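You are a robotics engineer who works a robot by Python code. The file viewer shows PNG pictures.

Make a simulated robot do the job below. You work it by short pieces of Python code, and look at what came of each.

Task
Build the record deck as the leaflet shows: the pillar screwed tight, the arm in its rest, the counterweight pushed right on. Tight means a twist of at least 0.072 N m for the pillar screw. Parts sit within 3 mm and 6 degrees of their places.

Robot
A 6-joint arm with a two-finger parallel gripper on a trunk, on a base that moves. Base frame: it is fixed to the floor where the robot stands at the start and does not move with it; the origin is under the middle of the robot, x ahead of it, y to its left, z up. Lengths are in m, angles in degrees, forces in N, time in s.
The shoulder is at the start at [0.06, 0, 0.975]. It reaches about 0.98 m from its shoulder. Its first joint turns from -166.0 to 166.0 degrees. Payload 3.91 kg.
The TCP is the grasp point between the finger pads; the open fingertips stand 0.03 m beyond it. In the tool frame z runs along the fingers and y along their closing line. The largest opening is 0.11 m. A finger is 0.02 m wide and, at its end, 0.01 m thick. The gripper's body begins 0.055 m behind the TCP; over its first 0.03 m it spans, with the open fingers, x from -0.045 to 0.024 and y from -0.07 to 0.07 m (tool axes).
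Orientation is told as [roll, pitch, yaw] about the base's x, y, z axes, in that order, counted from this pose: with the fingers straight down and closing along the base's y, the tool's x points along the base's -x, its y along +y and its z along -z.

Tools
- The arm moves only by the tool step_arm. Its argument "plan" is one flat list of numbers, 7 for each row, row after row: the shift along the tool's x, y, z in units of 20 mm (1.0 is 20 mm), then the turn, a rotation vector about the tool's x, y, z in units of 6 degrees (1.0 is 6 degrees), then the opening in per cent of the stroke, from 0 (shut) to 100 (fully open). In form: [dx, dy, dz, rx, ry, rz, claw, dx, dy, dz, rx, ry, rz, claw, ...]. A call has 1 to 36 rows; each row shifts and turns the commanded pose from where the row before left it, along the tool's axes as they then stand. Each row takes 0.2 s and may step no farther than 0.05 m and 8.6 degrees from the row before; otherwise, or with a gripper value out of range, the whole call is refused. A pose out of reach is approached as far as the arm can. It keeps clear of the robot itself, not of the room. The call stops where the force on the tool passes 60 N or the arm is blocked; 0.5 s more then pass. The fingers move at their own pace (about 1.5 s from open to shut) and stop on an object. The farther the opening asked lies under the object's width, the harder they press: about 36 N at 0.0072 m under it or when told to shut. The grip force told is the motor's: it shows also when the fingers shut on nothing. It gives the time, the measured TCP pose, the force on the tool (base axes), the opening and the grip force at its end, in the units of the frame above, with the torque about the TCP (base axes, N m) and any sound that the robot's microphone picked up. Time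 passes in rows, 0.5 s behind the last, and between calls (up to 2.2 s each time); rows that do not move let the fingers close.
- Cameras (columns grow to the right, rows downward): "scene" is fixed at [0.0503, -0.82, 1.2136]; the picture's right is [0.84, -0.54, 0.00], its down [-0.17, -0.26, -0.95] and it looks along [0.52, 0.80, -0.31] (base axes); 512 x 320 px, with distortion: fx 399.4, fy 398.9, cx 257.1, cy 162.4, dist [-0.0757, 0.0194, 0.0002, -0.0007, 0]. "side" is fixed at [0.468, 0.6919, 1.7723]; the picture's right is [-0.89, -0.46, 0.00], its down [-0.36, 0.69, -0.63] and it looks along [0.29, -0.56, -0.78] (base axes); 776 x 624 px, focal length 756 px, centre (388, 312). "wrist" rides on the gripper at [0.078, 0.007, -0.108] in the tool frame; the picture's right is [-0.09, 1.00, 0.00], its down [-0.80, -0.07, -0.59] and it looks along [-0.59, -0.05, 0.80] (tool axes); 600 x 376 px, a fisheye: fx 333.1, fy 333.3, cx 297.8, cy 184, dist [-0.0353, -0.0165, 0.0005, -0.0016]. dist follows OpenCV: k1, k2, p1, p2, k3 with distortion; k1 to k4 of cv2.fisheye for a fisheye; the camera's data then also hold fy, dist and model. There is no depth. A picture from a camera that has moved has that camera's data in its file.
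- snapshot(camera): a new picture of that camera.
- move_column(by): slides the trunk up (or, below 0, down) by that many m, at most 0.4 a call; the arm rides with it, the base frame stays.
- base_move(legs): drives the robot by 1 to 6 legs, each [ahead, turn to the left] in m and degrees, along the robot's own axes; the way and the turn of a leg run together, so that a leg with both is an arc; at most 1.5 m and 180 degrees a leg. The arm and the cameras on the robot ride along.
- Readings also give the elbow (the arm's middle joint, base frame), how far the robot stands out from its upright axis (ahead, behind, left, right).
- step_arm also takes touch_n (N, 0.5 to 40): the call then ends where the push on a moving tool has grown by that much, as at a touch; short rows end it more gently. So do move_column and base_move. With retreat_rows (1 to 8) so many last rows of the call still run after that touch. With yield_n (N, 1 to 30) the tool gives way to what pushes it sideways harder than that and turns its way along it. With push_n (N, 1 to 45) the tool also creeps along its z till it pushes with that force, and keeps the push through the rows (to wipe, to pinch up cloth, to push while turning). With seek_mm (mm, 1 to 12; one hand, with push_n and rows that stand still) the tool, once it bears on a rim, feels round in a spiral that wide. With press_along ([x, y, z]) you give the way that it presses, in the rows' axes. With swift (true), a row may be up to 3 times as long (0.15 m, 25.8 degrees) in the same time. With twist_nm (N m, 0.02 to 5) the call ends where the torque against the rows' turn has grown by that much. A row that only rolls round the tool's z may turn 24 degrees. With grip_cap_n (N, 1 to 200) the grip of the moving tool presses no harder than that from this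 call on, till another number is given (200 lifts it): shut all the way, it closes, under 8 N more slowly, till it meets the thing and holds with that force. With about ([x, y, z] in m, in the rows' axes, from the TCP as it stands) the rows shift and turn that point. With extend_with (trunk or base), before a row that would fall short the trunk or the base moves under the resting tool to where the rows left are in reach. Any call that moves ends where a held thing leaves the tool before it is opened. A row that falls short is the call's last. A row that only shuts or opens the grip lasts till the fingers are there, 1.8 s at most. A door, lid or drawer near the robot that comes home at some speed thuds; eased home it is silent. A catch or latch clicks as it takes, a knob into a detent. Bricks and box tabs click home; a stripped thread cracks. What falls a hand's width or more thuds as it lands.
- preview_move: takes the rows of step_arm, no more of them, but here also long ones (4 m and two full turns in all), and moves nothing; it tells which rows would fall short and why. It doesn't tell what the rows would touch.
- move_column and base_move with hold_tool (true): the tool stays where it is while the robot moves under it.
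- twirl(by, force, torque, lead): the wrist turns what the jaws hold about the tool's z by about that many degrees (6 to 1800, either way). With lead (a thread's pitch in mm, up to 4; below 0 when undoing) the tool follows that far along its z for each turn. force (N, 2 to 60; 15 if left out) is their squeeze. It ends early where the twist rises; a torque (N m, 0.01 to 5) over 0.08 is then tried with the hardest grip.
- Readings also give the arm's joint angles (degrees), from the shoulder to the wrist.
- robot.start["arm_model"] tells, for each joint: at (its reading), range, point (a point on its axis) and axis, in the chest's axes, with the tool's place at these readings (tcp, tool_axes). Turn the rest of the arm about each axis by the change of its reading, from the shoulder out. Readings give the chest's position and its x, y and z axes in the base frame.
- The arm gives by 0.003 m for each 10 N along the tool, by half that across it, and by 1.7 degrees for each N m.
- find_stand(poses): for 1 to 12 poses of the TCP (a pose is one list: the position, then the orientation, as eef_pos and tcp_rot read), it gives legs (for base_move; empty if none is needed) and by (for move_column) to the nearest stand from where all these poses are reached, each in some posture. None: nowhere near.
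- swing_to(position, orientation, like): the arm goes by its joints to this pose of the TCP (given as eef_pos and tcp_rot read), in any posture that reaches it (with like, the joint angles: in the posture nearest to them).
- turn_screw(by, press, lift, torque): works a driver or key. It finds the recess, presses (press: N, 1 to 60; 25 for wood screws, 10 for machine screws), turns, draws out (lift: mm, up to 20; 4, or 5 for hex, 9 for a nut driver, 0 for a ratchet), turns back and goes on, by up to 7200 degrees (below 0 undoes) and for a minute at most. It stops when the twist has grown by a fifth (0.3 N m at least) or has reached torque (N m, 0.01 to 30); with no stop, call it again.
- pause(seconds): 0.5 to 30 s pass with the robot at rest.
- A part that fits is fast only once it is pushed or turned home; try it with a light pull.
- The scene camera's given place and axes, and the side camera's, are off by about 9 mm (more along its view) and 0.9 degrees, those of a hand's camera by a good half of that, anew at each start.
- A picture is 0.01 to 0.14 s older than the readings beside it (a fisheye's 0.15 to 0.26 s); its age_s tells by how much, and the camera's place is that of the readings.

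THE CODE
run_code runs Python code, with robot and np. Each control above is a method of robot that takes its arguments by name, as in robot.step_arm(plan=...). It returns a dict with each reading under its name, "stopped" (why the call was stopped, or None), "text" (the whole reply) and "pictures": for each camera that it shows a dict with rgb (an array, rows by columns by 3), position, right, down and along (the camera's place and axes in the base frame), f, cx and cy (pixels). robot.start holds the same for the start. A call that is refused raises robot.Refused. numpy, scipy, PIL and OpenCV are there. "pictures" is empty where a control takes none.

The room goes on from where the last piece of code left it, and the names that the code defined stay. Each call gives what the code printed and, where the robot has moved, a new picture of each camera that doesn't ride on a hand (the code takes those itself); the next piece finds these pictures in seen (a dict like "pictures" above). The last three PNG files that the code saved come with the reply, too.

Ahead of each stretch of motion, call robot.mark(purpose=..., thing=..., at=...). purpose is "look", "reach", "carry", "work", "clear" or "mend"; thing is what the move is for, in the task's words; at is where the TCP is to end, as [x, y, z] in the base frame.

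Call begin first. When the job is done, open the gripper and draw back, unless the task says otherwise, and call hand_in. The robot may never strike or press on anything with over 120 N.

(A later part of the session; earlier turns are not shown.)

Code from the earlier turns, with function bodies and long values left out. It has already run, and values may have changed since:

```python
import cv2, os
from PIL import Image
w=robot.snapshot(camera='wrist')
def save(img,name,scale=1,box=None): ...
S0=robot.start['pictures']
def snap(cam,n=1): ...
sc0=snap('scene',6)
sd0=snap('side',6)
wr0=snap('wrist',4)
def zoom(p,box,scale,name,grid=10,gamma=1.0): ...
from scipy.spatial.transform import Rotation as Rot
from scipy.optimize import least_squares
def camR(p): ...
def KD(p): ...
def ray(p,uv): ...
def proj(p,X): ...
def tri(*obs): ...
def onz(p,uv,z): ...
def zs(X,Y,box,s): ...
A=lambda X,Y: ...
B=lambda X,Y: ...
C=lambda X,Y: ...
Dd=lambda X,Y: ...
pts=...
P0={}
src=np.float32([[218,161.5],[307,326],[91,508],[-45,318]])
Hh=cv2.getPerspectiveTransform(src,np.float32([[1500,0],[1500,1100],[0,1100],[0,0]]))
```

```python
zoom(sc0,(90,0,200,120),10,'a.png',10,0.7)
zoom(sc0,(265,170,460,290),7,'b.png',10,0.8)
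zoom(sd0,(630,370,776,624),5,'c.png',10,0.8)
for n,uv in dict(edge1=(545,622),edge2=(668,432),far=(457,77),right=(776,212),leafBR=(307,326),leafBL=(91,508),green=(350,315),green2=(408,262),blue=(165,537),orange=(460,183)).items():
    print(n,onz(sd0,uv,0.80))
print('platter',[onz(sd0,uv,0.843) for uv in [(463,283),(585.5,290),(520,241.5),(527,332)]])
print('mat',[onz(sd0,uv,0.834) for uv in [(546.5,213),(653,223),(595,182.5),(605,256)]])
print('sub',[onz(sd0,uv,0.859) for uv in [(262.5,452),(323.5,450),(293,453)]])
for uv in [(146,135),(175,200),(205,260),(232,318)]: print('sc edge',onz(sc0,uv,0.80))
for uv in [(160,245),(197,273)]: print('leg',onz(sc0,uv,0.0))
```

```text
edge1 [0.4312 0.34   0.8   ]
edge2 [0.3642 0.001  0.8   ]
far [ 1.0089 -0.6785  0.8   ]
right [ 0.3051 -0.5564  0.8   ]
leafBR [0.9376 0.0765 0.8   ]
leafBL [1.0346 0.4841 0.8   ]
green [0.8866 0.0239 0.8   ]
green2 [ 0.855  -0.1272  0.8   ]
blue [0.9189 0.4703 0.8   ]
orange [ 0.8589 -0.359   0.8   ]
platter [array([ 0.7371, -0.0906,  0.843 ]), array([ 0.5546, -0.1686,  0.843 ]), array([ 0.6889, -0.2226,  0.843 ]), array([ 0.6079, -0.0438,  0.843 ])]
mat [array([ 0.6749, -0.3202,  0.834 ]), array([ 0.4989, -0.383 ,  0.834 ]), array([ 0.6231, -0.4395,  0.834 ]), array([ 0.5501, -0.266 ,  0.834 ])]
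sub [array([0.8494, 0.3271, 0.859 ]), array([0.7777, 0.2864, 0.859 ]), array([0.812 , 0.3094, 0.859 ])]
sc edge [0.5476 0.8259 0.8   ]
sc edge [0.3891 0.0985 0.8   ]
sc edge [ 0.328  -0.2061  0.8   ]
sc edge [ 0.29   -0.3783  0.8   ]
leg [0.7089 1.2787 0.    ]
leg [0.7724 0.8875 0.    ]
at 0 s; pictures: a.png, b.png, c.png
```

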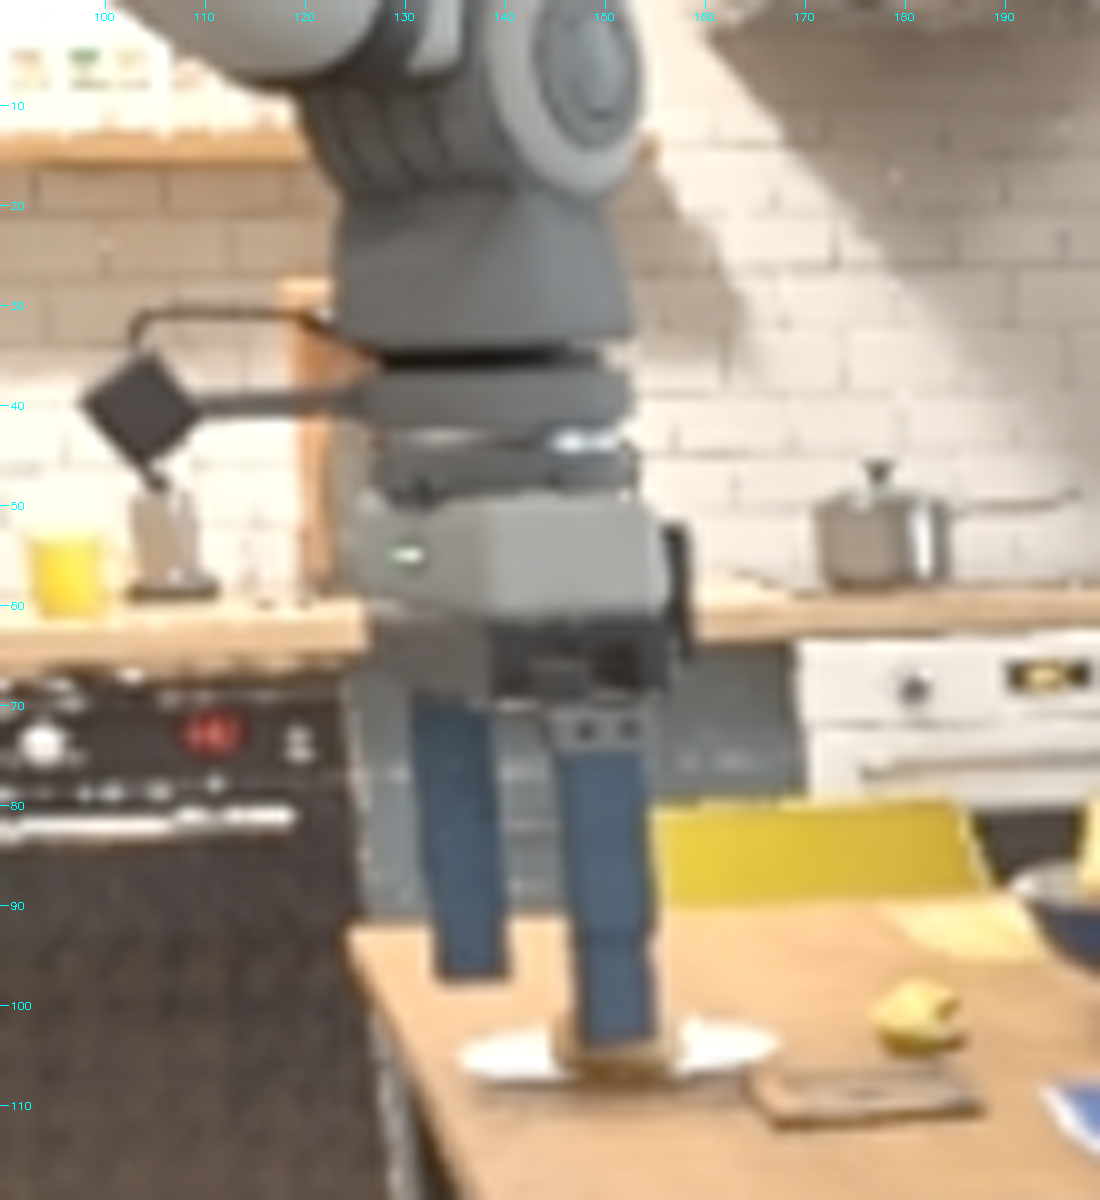

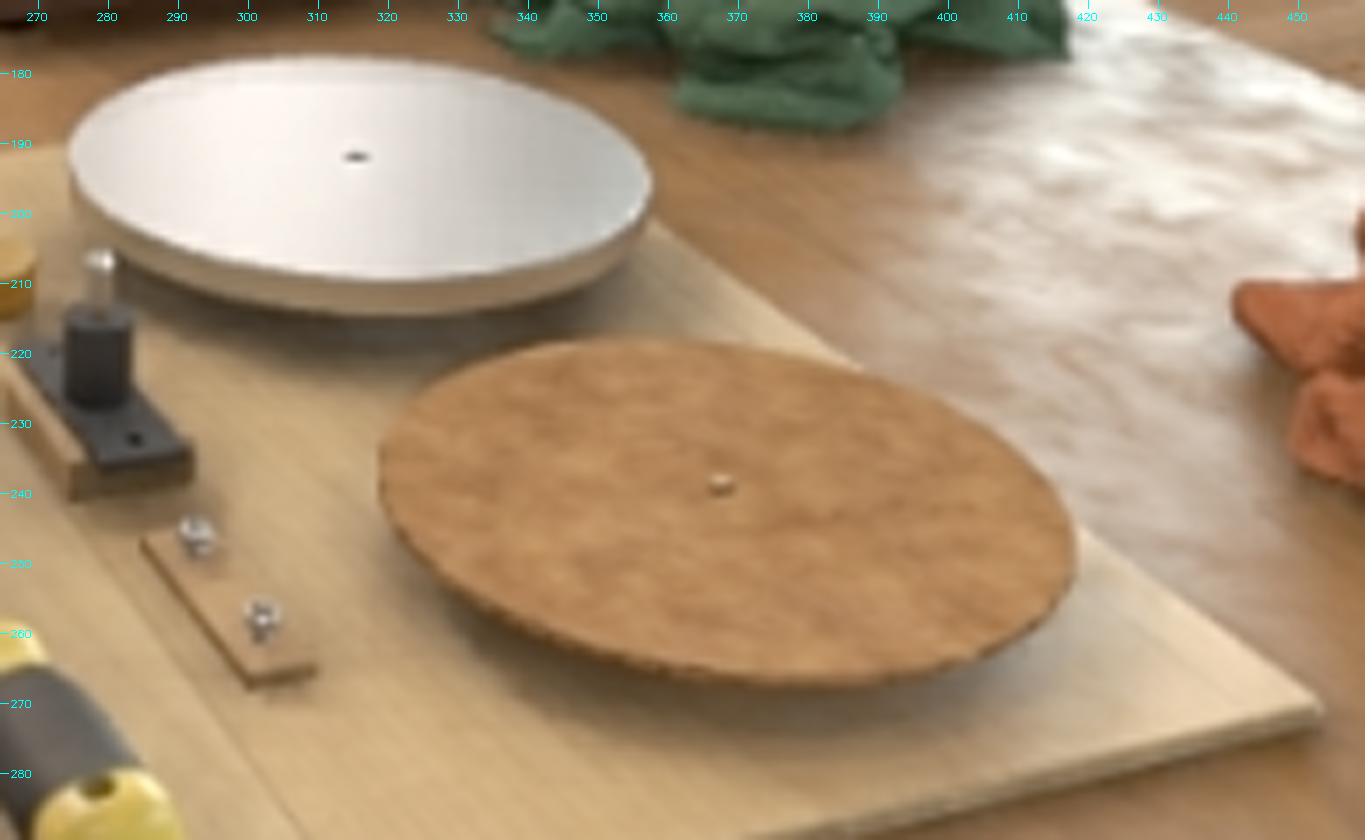

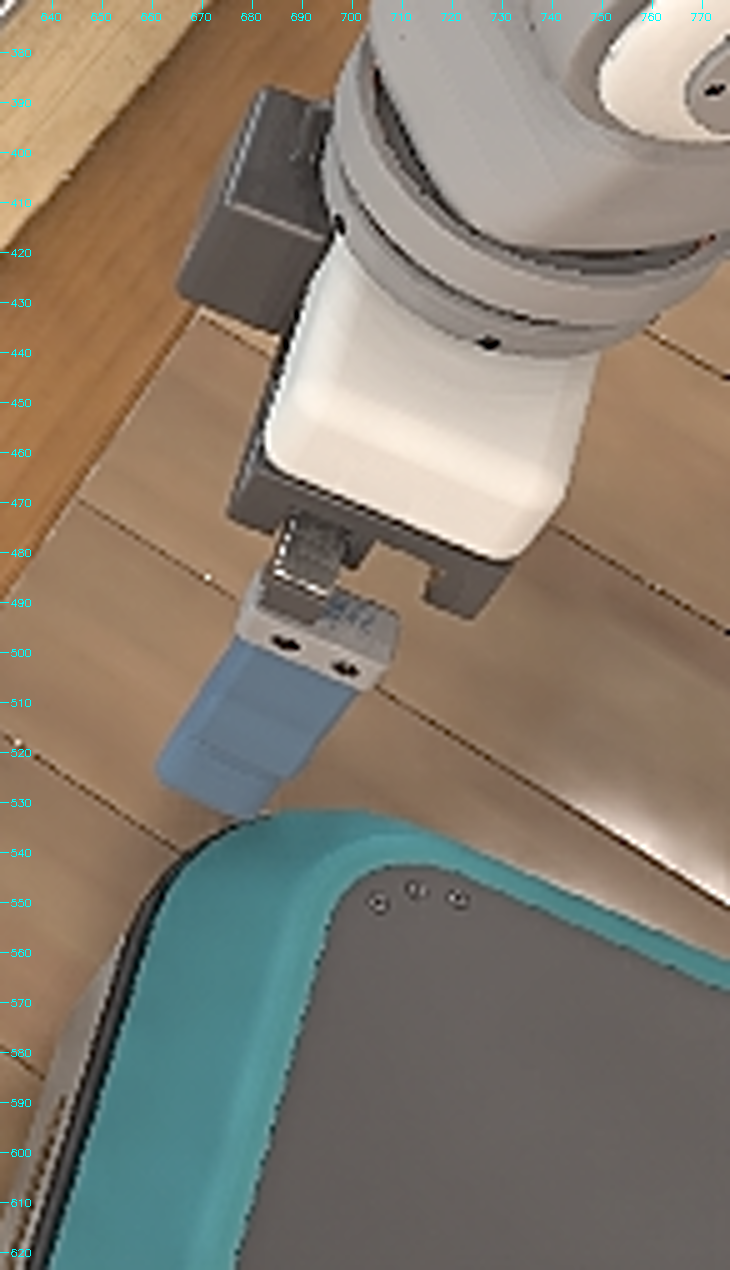

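```python
R0=np.diag([-1.,1,-1])
def rpy2R(r): return Rot.from_euler('xyz',r,degrees=True).as_matrix()@R0
def R2rpy(R): return Rot.from_matrix(R@R0.T).as_euler('xyz',degrees=True)
st=robot.start
p0=np.array(st['eef_pos']); Rs=rpy2R([0,0,0])
camT=Rs.T@(wr0['position']-p0); camRt=camR(wr0)@Rs
print(camT,camRt)
wt=dict(wr0); wt['position']=np.array([0.078,0.007,-0.108]); wt['right'],wt['down'],wt['along']=camRt
for s in (-1,1):
    for x in (0.01,-0.01):
        print(s,x,proj(wt,np.array([x,s*0.055,0.03])),proj(wt,np.array([x,s*0.065,0.03])),proj(wt,np.array([x,s*0.055,0.0])))
zoom(wr0,(50,120,200,270),8,'a.png',10,0.6)
zoom(wr0,(400,100,550,250),8,'b.png',10,0.6)
zoom(wr0,(0,100,170,260),7,'c.png',10,0.8);
```

```text
[ 0.0794  0.0061 -0.1078] [[-0.0887  0.996  -0.0001]
 [-0.8013 -0.0713 -0.594 ]
 [-0.5917 -0.0525  0.8045]]
-1 0.01 [183.8429 136.8158] [165.9854 139.1281] [164.1459 171.4187]
-1 -0.01 [193.7571 170.4235] [176.6169 172.0035] [177.8277 207.9901]
1 0.01 [411.3223 118.778 ] [430.409  118.2255] [432.3023 151.2823]
1 -0.01 [408.0609 154.4735] [426.1693 153.4498] [425.9575 190.7804]
at 0 s; pictures: a.png, b.png, c.png
```

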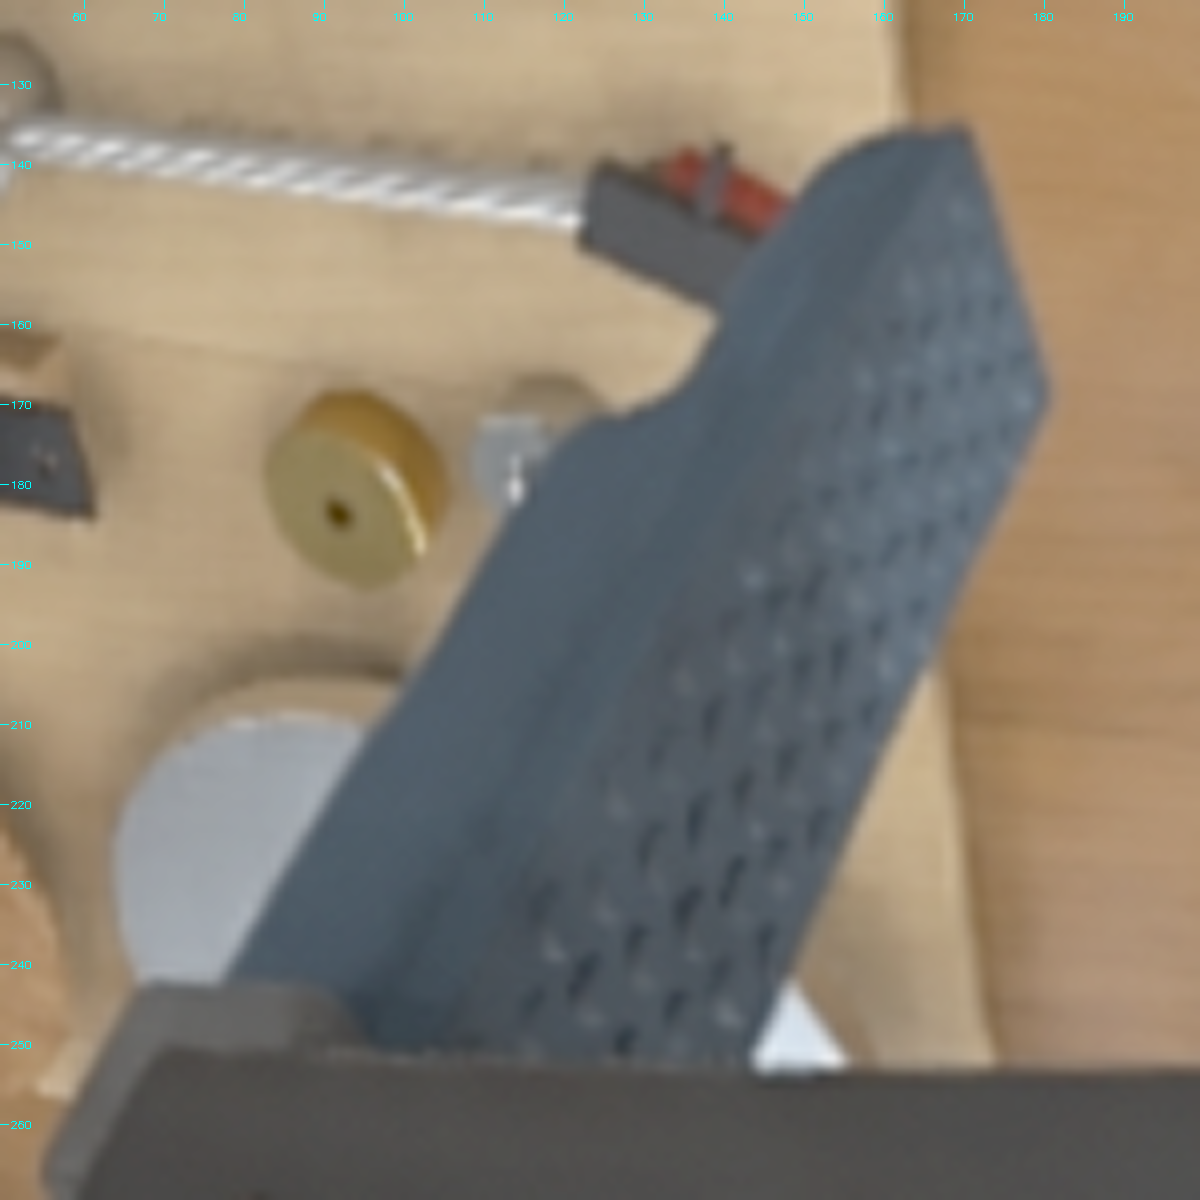

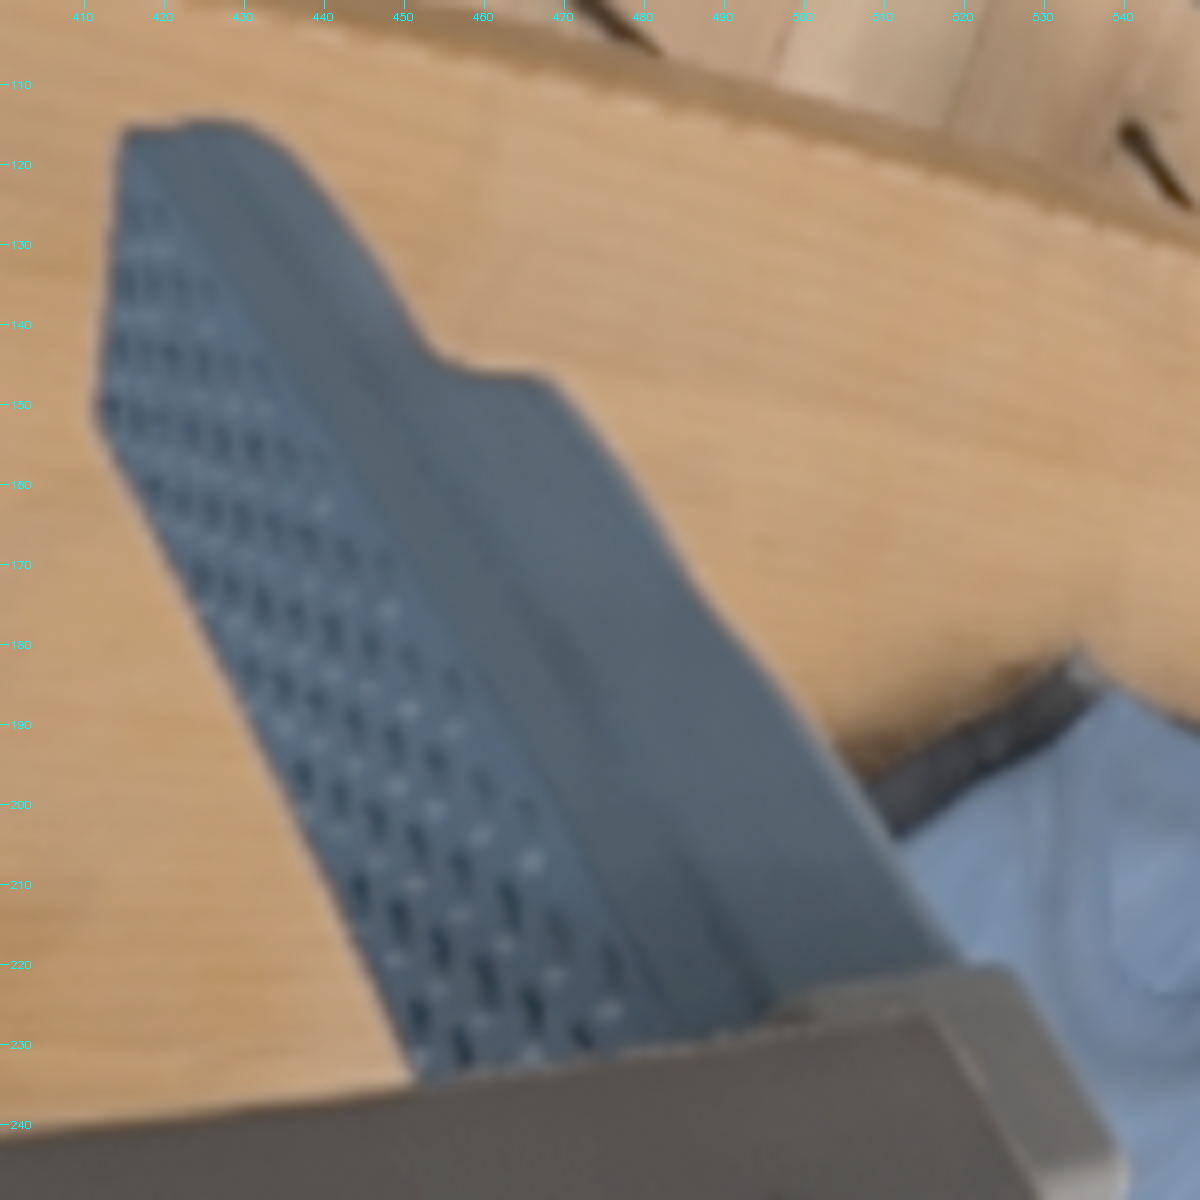

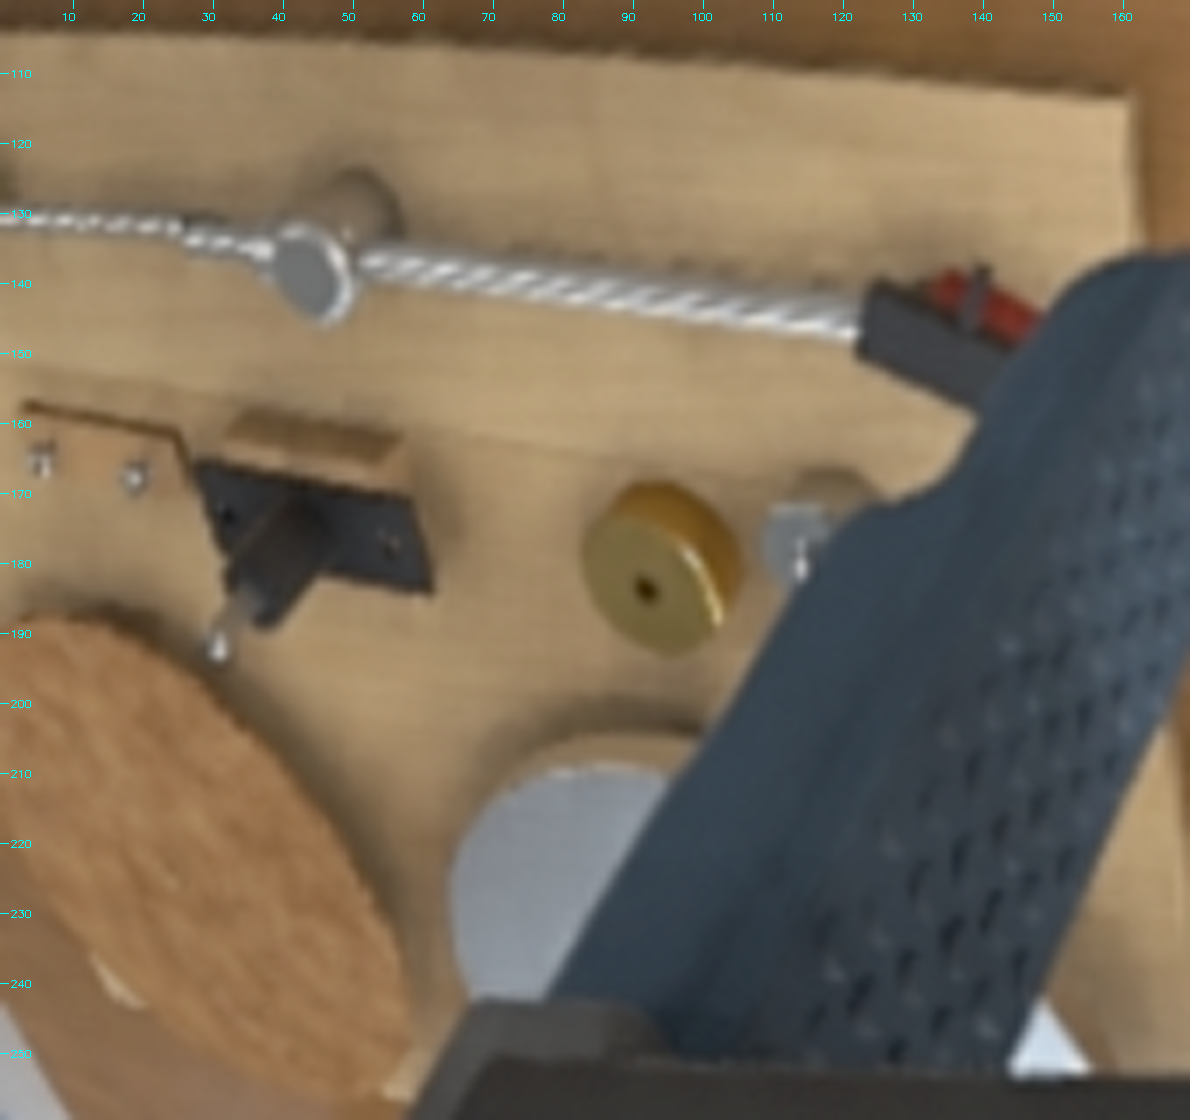

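```python
am=st['arm_model']; q_at=np.array(am['at']); AX=np.array(am['axis']); PT=np.array(am['point']); RG=np.array(am['range'])
T_at=np.array(am['tool_axes']).T; tcp_at=np.array(am['tcp']); J=[0,1,3,4,5,6]
def fk(q,full=False):
    R=np.eye(3); t=np.zeros(3); P=[]
    for i in J:
        P.append(R@PT[i]+t)
        Ri=Rot.from_rotvec(AX[i]/np.linalg.norm(AX[i])*np.radians(q[i]-q_at[i])).as_matrix()
        t=t+R@(PT[i]-Ri@PT[i]); R=R@Ri
    return (R@tcp_at+t,R@T_at,P) if full else (R@tcp_at+t,R@T_at)
def ik(p,R,q0,chest=(0,0,0.975),hd=0):
    Rz=Rot.from_euler('z',hd,degrees=True).as_matrix(); pl=Rz.T@(np.array(p)-chest); Rl=Rz.T@R
    def f(x):
        q=np.zeros(7); q[J]=x; a,b=fk(q); return np.r_[(a-pl)*5,Rot.from_matrix(b@Rl.T).as_rotvec()]
    s=least_squares(f,np.array(q0,float)[J],x_scale=50); q=np.zeros(7); q[J]=s.x
    return q,np.linalg.norm(s.fun)
def Rzx(z,x):
    z=np.array(z,float); z/=np.linalg.norm(z); x=np.array(x,float); x=x-z*(x@z); x/=np.linalg.norm(x); return np.c_[x,np.cross(z,x),z]
def Rside(head,alpha,s):
    h=np.radians(head); a=np.radians(alpha)
    return Rzx([np.cos(h)*np.cos(a),np.sin(h)*np.cos(a),-np.sin(a)],s*np.array([-np.sin(h),np.cos(h),0]))
zoom(sc0,(0,130,130,320),5,'a.png',10,1.5)
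for uv in [(105,250),(105,262),(105,288),(85,218),(75,272)]: print(uv,[onz(sc0,uv,z) for z in (0.81,0.78,0.74)])
for bx in (0.10,0.13):
  ch=(bx,0,0.975); print(bx)
  for n,p,R in [('pil',(0.858,0.13,0.885),rpy2R([0,0,-11])),('puck',(0.819,0.304,0.92),rpy2R([0,0,0])),('scr',(0.458,-0.329,0.85),rpy2R([0,0,78])),
     ('plat+',(0.605,-0.055,0.87),Rside(-60,8,1)),('plat-',(0.605,-0.055,0.87),Rside(-60,8,-1)),('put+',(0.725,0.323,0.88),Rside(-11,3,1)),('put-',(0.725,0.323,0.88),Rside(-11,3,-1)),('mat+',(0.57,-0.27,0.87),Rside(-75,8,1))]:
    q,e=ik(p,R,q_at,ch); print(n,np.round(q),round(e,4))
```

```text
(105, 250) [array([ 0.17  , -0.0834,  0.81  ]), array([ 0.1789, -0.0287,  0.78  ]), array([0.1908, 0.0443, 0.74  ])]
(105, 262) [array([ 0.1596, -0.1283,  0.81  ]), array([ 0.1678, -0.0769,  0.78  ]), array([ 0.1786, -0.0083,  0.74  ])]
(105, 288) [array([ 0.1404, -0.2112,  0.81  ]), array([ 0.147 , -0.1659,  0.78  ]), array([ 0.156 , -0.1056,  0.74  ])]
(85, 218) [array([0.1642, 0.0892, 0.81  ]), array([0.1727, 0.1568, 0.78  ]), array([0.1839, 0.2469, 0.74  ])]
(75, 272) [array([ 0.1053, -0.134 ,  0.81  ]), array([ 0.1094, -0.0831,  0.78  ]), array([ 0.1148, -0.0151,  0.74  ])]
0.1
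pil [-11.  55.   0.  55.   0.  71.  22.] 0.0
puck [-25.  57.   0.  45.   0.  78.  25.] 0.0
scr [  48.   23.    0.  120.    0.   37. -126.] 0.0
plat+ [-19.  39.   0. 134.  80. -81.  83.] 0.0
plat- [ -19.   39.    0.  134. -100.   81.   83.] 0.0
put+ [-45.  49.   0. 107.  59. -74.  69.] 0.0
put- [ -45.   49.    0.  107. -121.   74.   69.] 0.0
mat+ [ 12.  39.   0. 134.  64. -79.  84.] 0.0
0.13
pil [-11.  49.   0.  65.   0.  66.  22.] 0.0
puck [-26.  51.   0.  56.   0.  73.  26.] 0.0
scr [  51.   21.    0.  124.    0.   35. -129.] 0.0
plat+ [-21.  38.   0. 138.  82. -82.  87.] 0.0
plat- [-21.  38.   0. 138. -98.  82.  87.] 0.0
put+ [-47.  47.   0. 111.  61. -76.  71.] 0.0
put- [ -47.   47.    0.  111. -119.   76.   71.] 0.0
mat+ [ 13.  38.   0. 139.  63. -81.  87.] 0.0
at 0 s; pictures: a.png
```

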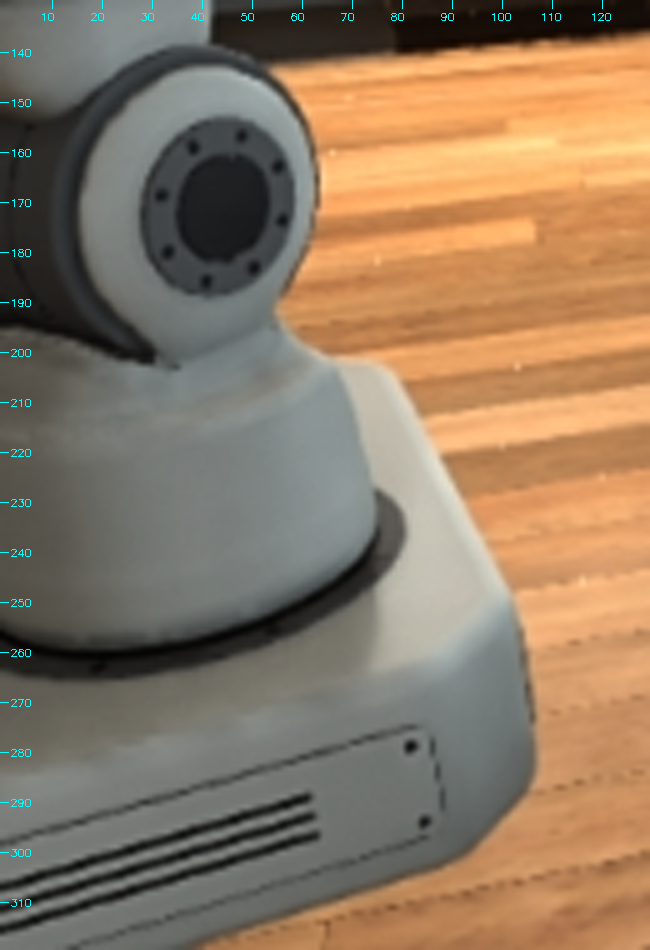

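```python
from scipy.interpolate import CubicSpline, PchipInterpolator
from scipy.spatial.transform import Slerp
class St: pass
S=St(); S.p=np.array(st['eef_pos']); S.R=rpy2R(st['tcp_rot']); S.q=np.array(st['joint angles']); S.claw=100.; S.last=st
LOG=[]; PICS={}
def upd(r,quiet=False):
    S.last=r; S.p=np.array(r['eef_pos']); S.R=rpy2R(r['tcp_rot']); S.q=np.array(r['joint angles']); S.gap=r['finger_gap']; LOG.append({k:v for k,v in r.items() if k!='pictures'})
    if not quiet:
        ex=[l for l in r['text'].split('\n') if l.split(':')[0] not in ('time_s','eef_pos','tcp_rot','wrist_force','ft_torque','finger_gap','grip_force','joint angles','elbow','trunk travel left (down, up)','robot x, y, heading','stands out','chest position','chest axes')]
        print('t',r['time_s'],'p',r['eef_pos'],'r',r['tcp_rot'],'F',r['wrist_force'],'M',r['ft_torque'],'gap',r['finger_gap'],'grip',r['grip_force'],'q',r['joint angles'],'stop',r['stopped'],ex)
    return r
def rows_from(poses,p=None,R=None):
    p=S.p.copy() if p is None else p; R=S.R.copy() if R is None else R; out=[]
    for P,Q,c in poses:
        out+=list(R.T@(P-p)/0.02)+list(np.degrees(Rot.from_matrix(R.T@Q).as_rotvec())/6)+[float(np.clip(c,0,100))]; p,R=P,Q
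    return [float(x) for x in out]
def path(wps,step=0.04,ang=8.0,ease=True,p=None,R=None,c=None):
    # wps: (pos,R or None,claw or None); smooth curve through them
    Ps=[S.p.copy() if p is None else p]; Rs_=[S.R.copy() if R is None else R]; Cs=[S.claw if c is None else c]
    for w in wps:
        Ps.append(np.array(w[0],float)); Rs_.append(Rs_[-1] if len(w)<2 or w[1] is None else w[1]); Cs.append(Cs[-1] if len(w)<3 or w[2] is None else w[2])
    Ps=np.array(Ps); rr=Rot.from_matrix(np.array(Rs_))
    seg=[max(np.linalg.norm(Ps[i+1]-Ps[i])/step,np.degrees((rr[i].inv()*rr[i+1]).magnitude())/ang,1e-3) for i in range(len(Ps)-1)]
    t=np.r_[0,np.cumsum(seg)]; fp=PchipInterpolator(t,Ps); fr=Slerp(t,rr)
    tt=np.linspace(0,t[-1],600); pp=fp(tt); qq=fr(tt)
    ds=np.maximum(np.linalg.norm(np.diff(pp,axis=0),axis=1)/step,np.degrees((qq[:-1].inv()*qq[1:]).magnitude())/ang)+1e-9; s=np.r_[0,np.cumsum(ds)]
    L=s[-1]
    if ease and L>1.5:
        n=int(np.ceil(L+1.6)); w_=np.ones(n); w_[0]=.45; w_[-1]=.3
        if n>3: w_[-2]=.7; w_[1]=.95
    else: n=max(1,int(np.ceil(L-1e-6))); w_=np.ones(n)
    u=np.interp(np.cumsum(w_)/w_.sum()*L,s,tt).clip(0,t[-1])
    return [(fp(x),fr(x).as_matrix(),float(np.interp(x,t,Cs))) for x in u]
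def run(poses,hold=0,quiet=False,**kw):
    poses=list(poses)+[poses[-1]]*hold
    r=robot.step_arm(plan=rows_from(poses),**kw); S.claw=poses[-1][2]; S.aim=poses[-1]; return upd(r,quiet)
def go(wps,step=0.04,ang=8.0,hold=0,ease=True,**kw): return run(path(wps,step,ang,ease),hold,**kw)
def prev(poses):
    print(len(poses),'rows:',robot.preview_move(plan=rows_from(poses))['text'])
def wpic(name,n=3):
    p=snap('wrist',n); p['tp']=S.p.copy(); p['tR']=S.R.copy(); p['gap']=S.last['finger_gap']; PICS[name]=p
    print(name,'cam in tool',S.R.T@(p['position']-S.p), np.degrees(Rot.from_matrix((camR(p)@S.R).T@camRt).as_rotvec())); return p
def pct(g): return g/0.11*100
wr0['tp']=S.p.copy(); wr0['tR']=S.R.copy(); wr0['gap']=0.11; PICS['w0']=wr0
robot.mark(purpose='reach',thing='pillar',at=[0.49,-0.212,0.865])
r=upd(robot.base_move(legs=[[0.12,0]])); print(r['text'])
w1=wpic('w1'); save(w1['rgb'],'a.png',2)
```

```text
t 1.6 p [0.492, 0.2148, 1.0698] r [0.0, 0.1, 0.0] F [0.4, 0.6, 0.6] M [0.02, -0.02, 0.0] gap 0.11 grip 0.0 q [-34.8, -2.7, 0.0, 114.3, 0.0, 68.4, 34.8] stop None []
time_s: 1.6
eef_pos: [0.492, 0.2148, 1.0698]
tcp_rot: [0.0, 0.1, 0.0]
wrist_force: [0.4, 0.6, 0.6]
ft_torque: [0.02, -0.02, 0.0]
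finger_gap: 0.11
grip_force: 0.0
joint angles: [-34.8, -2.7, 0.0, 114.3, 0.0, 68.4, 34.8]
elbow: [0.1978, 0.0098, 1.3746]
trunk travel left (down, up): [-0.4, 0.21]
robot x, y, heading: [0.1204, -0.0005, -0.0]
stands out: [0.424, 0.26, 0.285, 0.263]
chest position: [0.1214, 0.0011, 0.9746]
chest axes: [[1.0, 0.0, -0.0005], [0.0, 1.0, -0.0001], [0.0005, 0.0001, 1.0]]
w1 cam in tool [ 0.0799  0.0067 -0.1071] [ 0.0023 -0.1435 -0.0797]
at 2 s; pictures: scene, side, a.png
```

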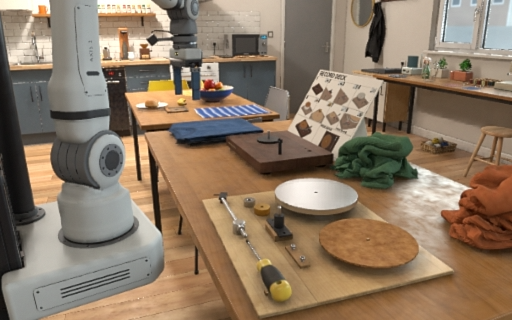

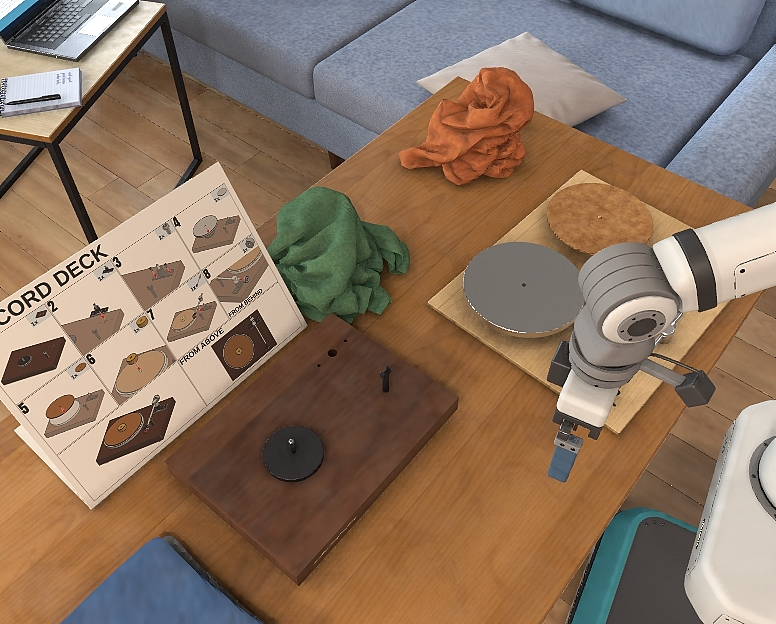

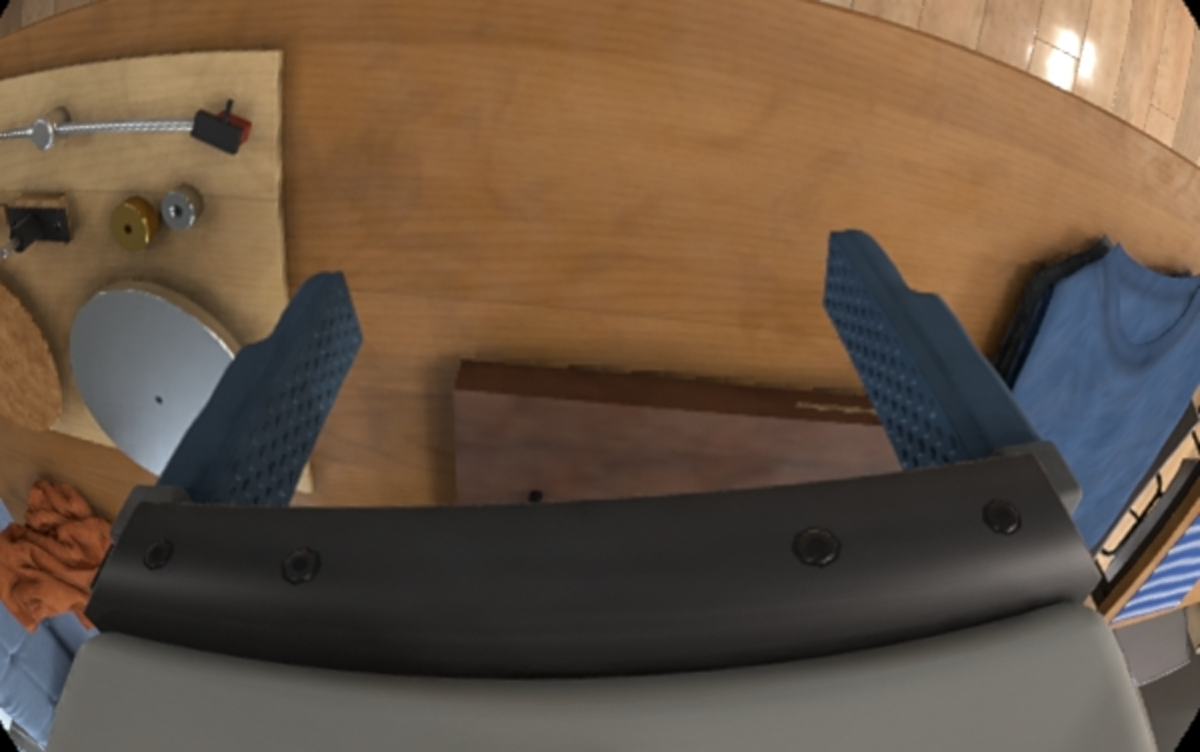

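```python
Rp=rpy2R([0,0,-11.6])
go([((0.49,-0.10,0.975),rpy2R([0,0,-9]),70)],step=0.048)
w2=wpic('w2'); save(w2['rgb'],'a.png',2)
go([((0.49,-0.205,0.93),Rp,42)])
w3=wpic('w3'); save(w3['rgb'],'b.png',2)
```

```text
t 4.4 p [0.4888, -0.0992, 0.9754] r [-0.1, 0.1, -9.0] F [0.2, 0.0, 0.5] M [-0.04, -0.04, 0.02] gap 0.0769 grip 0.0 q [17.8, -4.5, 0.0, 132.1, -0.2, 52.3, -8.5] stop None ["joints allow a turn about the tool's z of: [180.0, -160.0]"]
w2 cam in tool [ 0.0806  0.0058 -0.1076] [ 0.0556 -0.1676  0.1543]
t 6.2 p [0.4892, -0.2047, 0.9299] r [0.3, 0.0, -11.4] F [0.1, 0.3, -0.5] M [0.01, 0.0, -0.05] gap 0.0469 grip 0.1 q [33.7, 6.3, 0.0, 128.5, 0.3, 45.4, -22.5] stop None ["joints allow a turn about the tool's z of: [190.0, -150.0]"]
w3 cam in tool [ 0.0795  0.0062 -0.1072] [-0.0117  0.0136  0.0865]
at 6 s; pictures: scene, side, a.png, b.png
```

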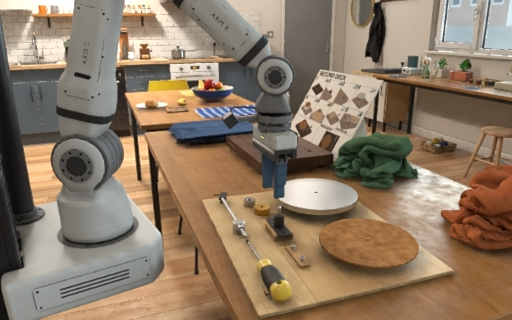

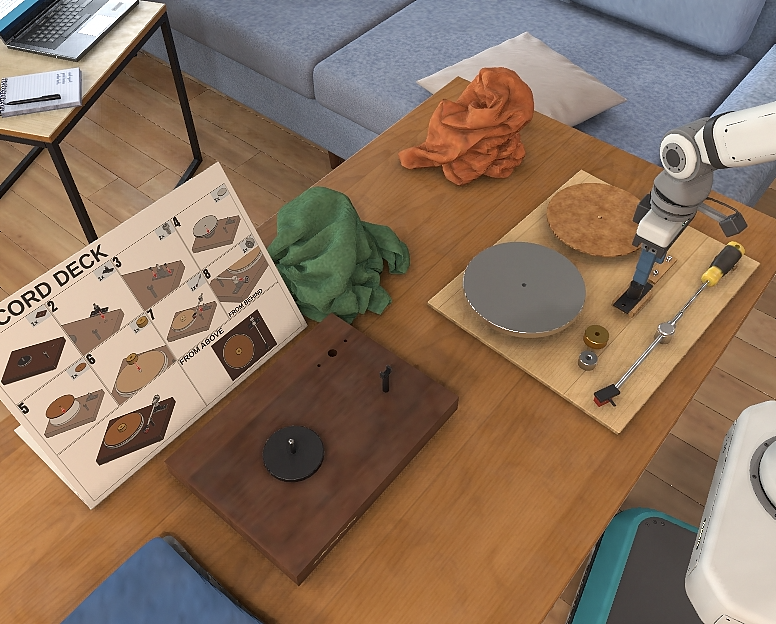

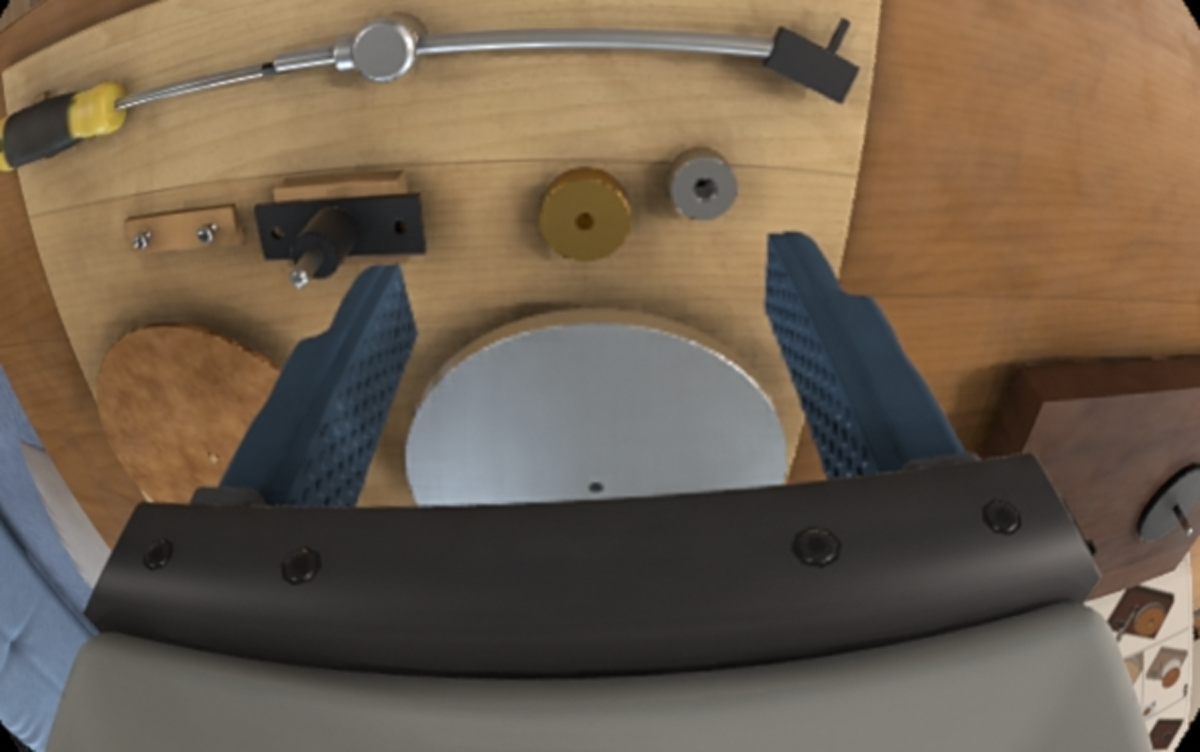

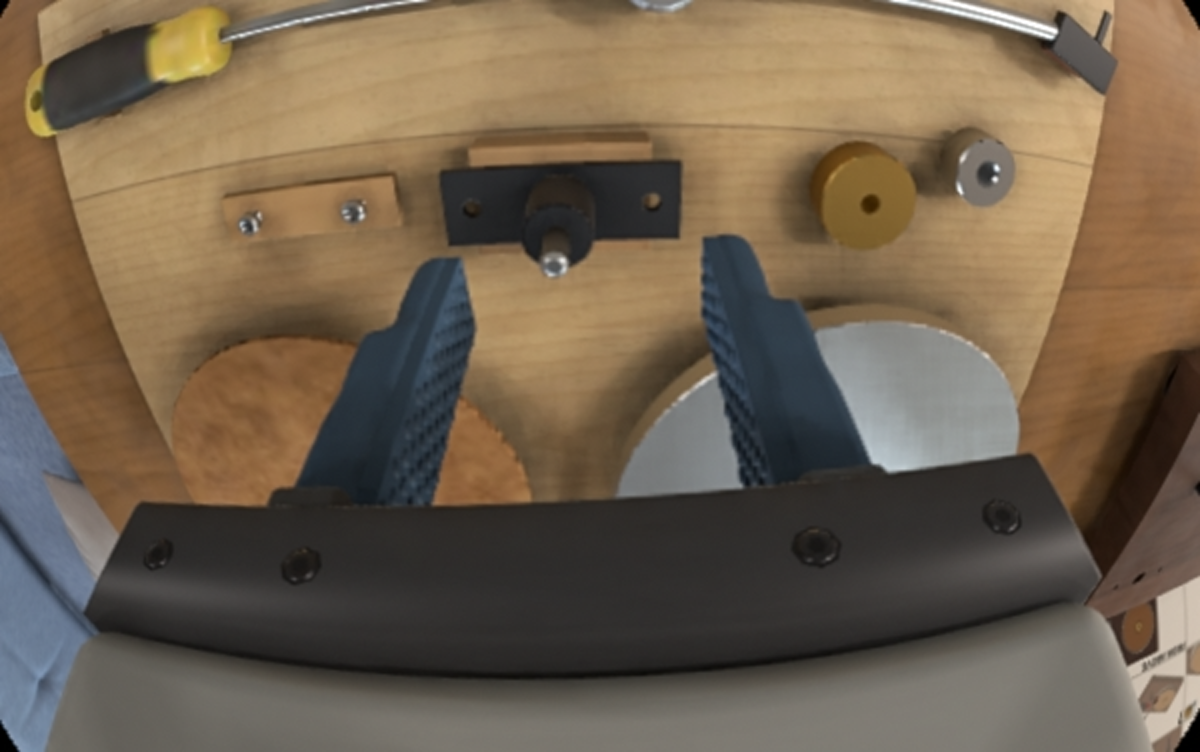

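```python
zoom(w3,(100,55,370,170),6,'a.png',10,0.7)
zoom(w2,(50,70,220,170),8,'b.png',10,0.7)
def tiles(items,name,half=14,scale=10,gamma=0.8,ncol=5):
    ims=[]
    for lab,p,uv in items:
        x,y=uv; M=np.array([[scale,0,-scale*(x-half)],[0,scale,-scale*(y-half)]],np.float32)
        c=cv2.warpAffine(p['rgb'],M,(2*half*scale,2*half*scale),flags=cv2.INTER_CUBIC); c=(255*(c/255.)**gamma).astype(np.uint8).copy()
        m=half*scale
        for a,b in (((m-9,m),(m-3,m)),((m+3,m),(m+9,m)),((m,m-9),(m,m-3)),((m,m+3),(m,m+9))): cv2.line(c,a,b,(255,0,0),1)
        cv2.putText(c,f'{lab} {x:.1f},{y:.1f}',(3,12),0,.42,(0,255,255),1); cv2.rectangle(c,(0,0),(2*m-1,2*m-1),(255,255,255),1); ims.append(c)
    while len(ims)%ncol: ims.append(np.zeros_like(ims[0]))
    Image.fromarray(np.vstack([np.hstack(ims[i:i+ncol]) for i in range(0,len(ims),ncol)])).save(name)
OB={'puck':{'w0':(91.9,183.6),'w1':(63.8,114.3),'w2':(292,110.3),'w3':(435,101.5)},
'plat':{'w1':(79,199.5),'w2':(297.8,243.3)},
'phL':{'w0':(55.5,177.3),'w2':(199.5,113.5),'w3':(326,100.3)},
'phR':{'w0':(32.3,173),'w2':(138.6,116.2),'w3':(235.3,104)},
'bNL':{'w0':(161.5,113.2),'w1':(141,25)},
'dNR':{'w1':(227,194.5),'w2':(521,200.5)},
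'hs':{'w1':(117,76.8),'w2':(421,51.3),'w3':(552,47)},
'cw':{'w1':(88.3,105),'w2':(352,94),'w3':(493.5,86.5)},
'mat':{'w2':(106.5,228.5)}}
tiles([(k+' '+n,PICS[n],uv) for k in OB for n,uv in OB[k].items()],'c.png',12,10,0.7,6)
```

```text
at 6 s; pictures: a.png, b.png, c.png
```

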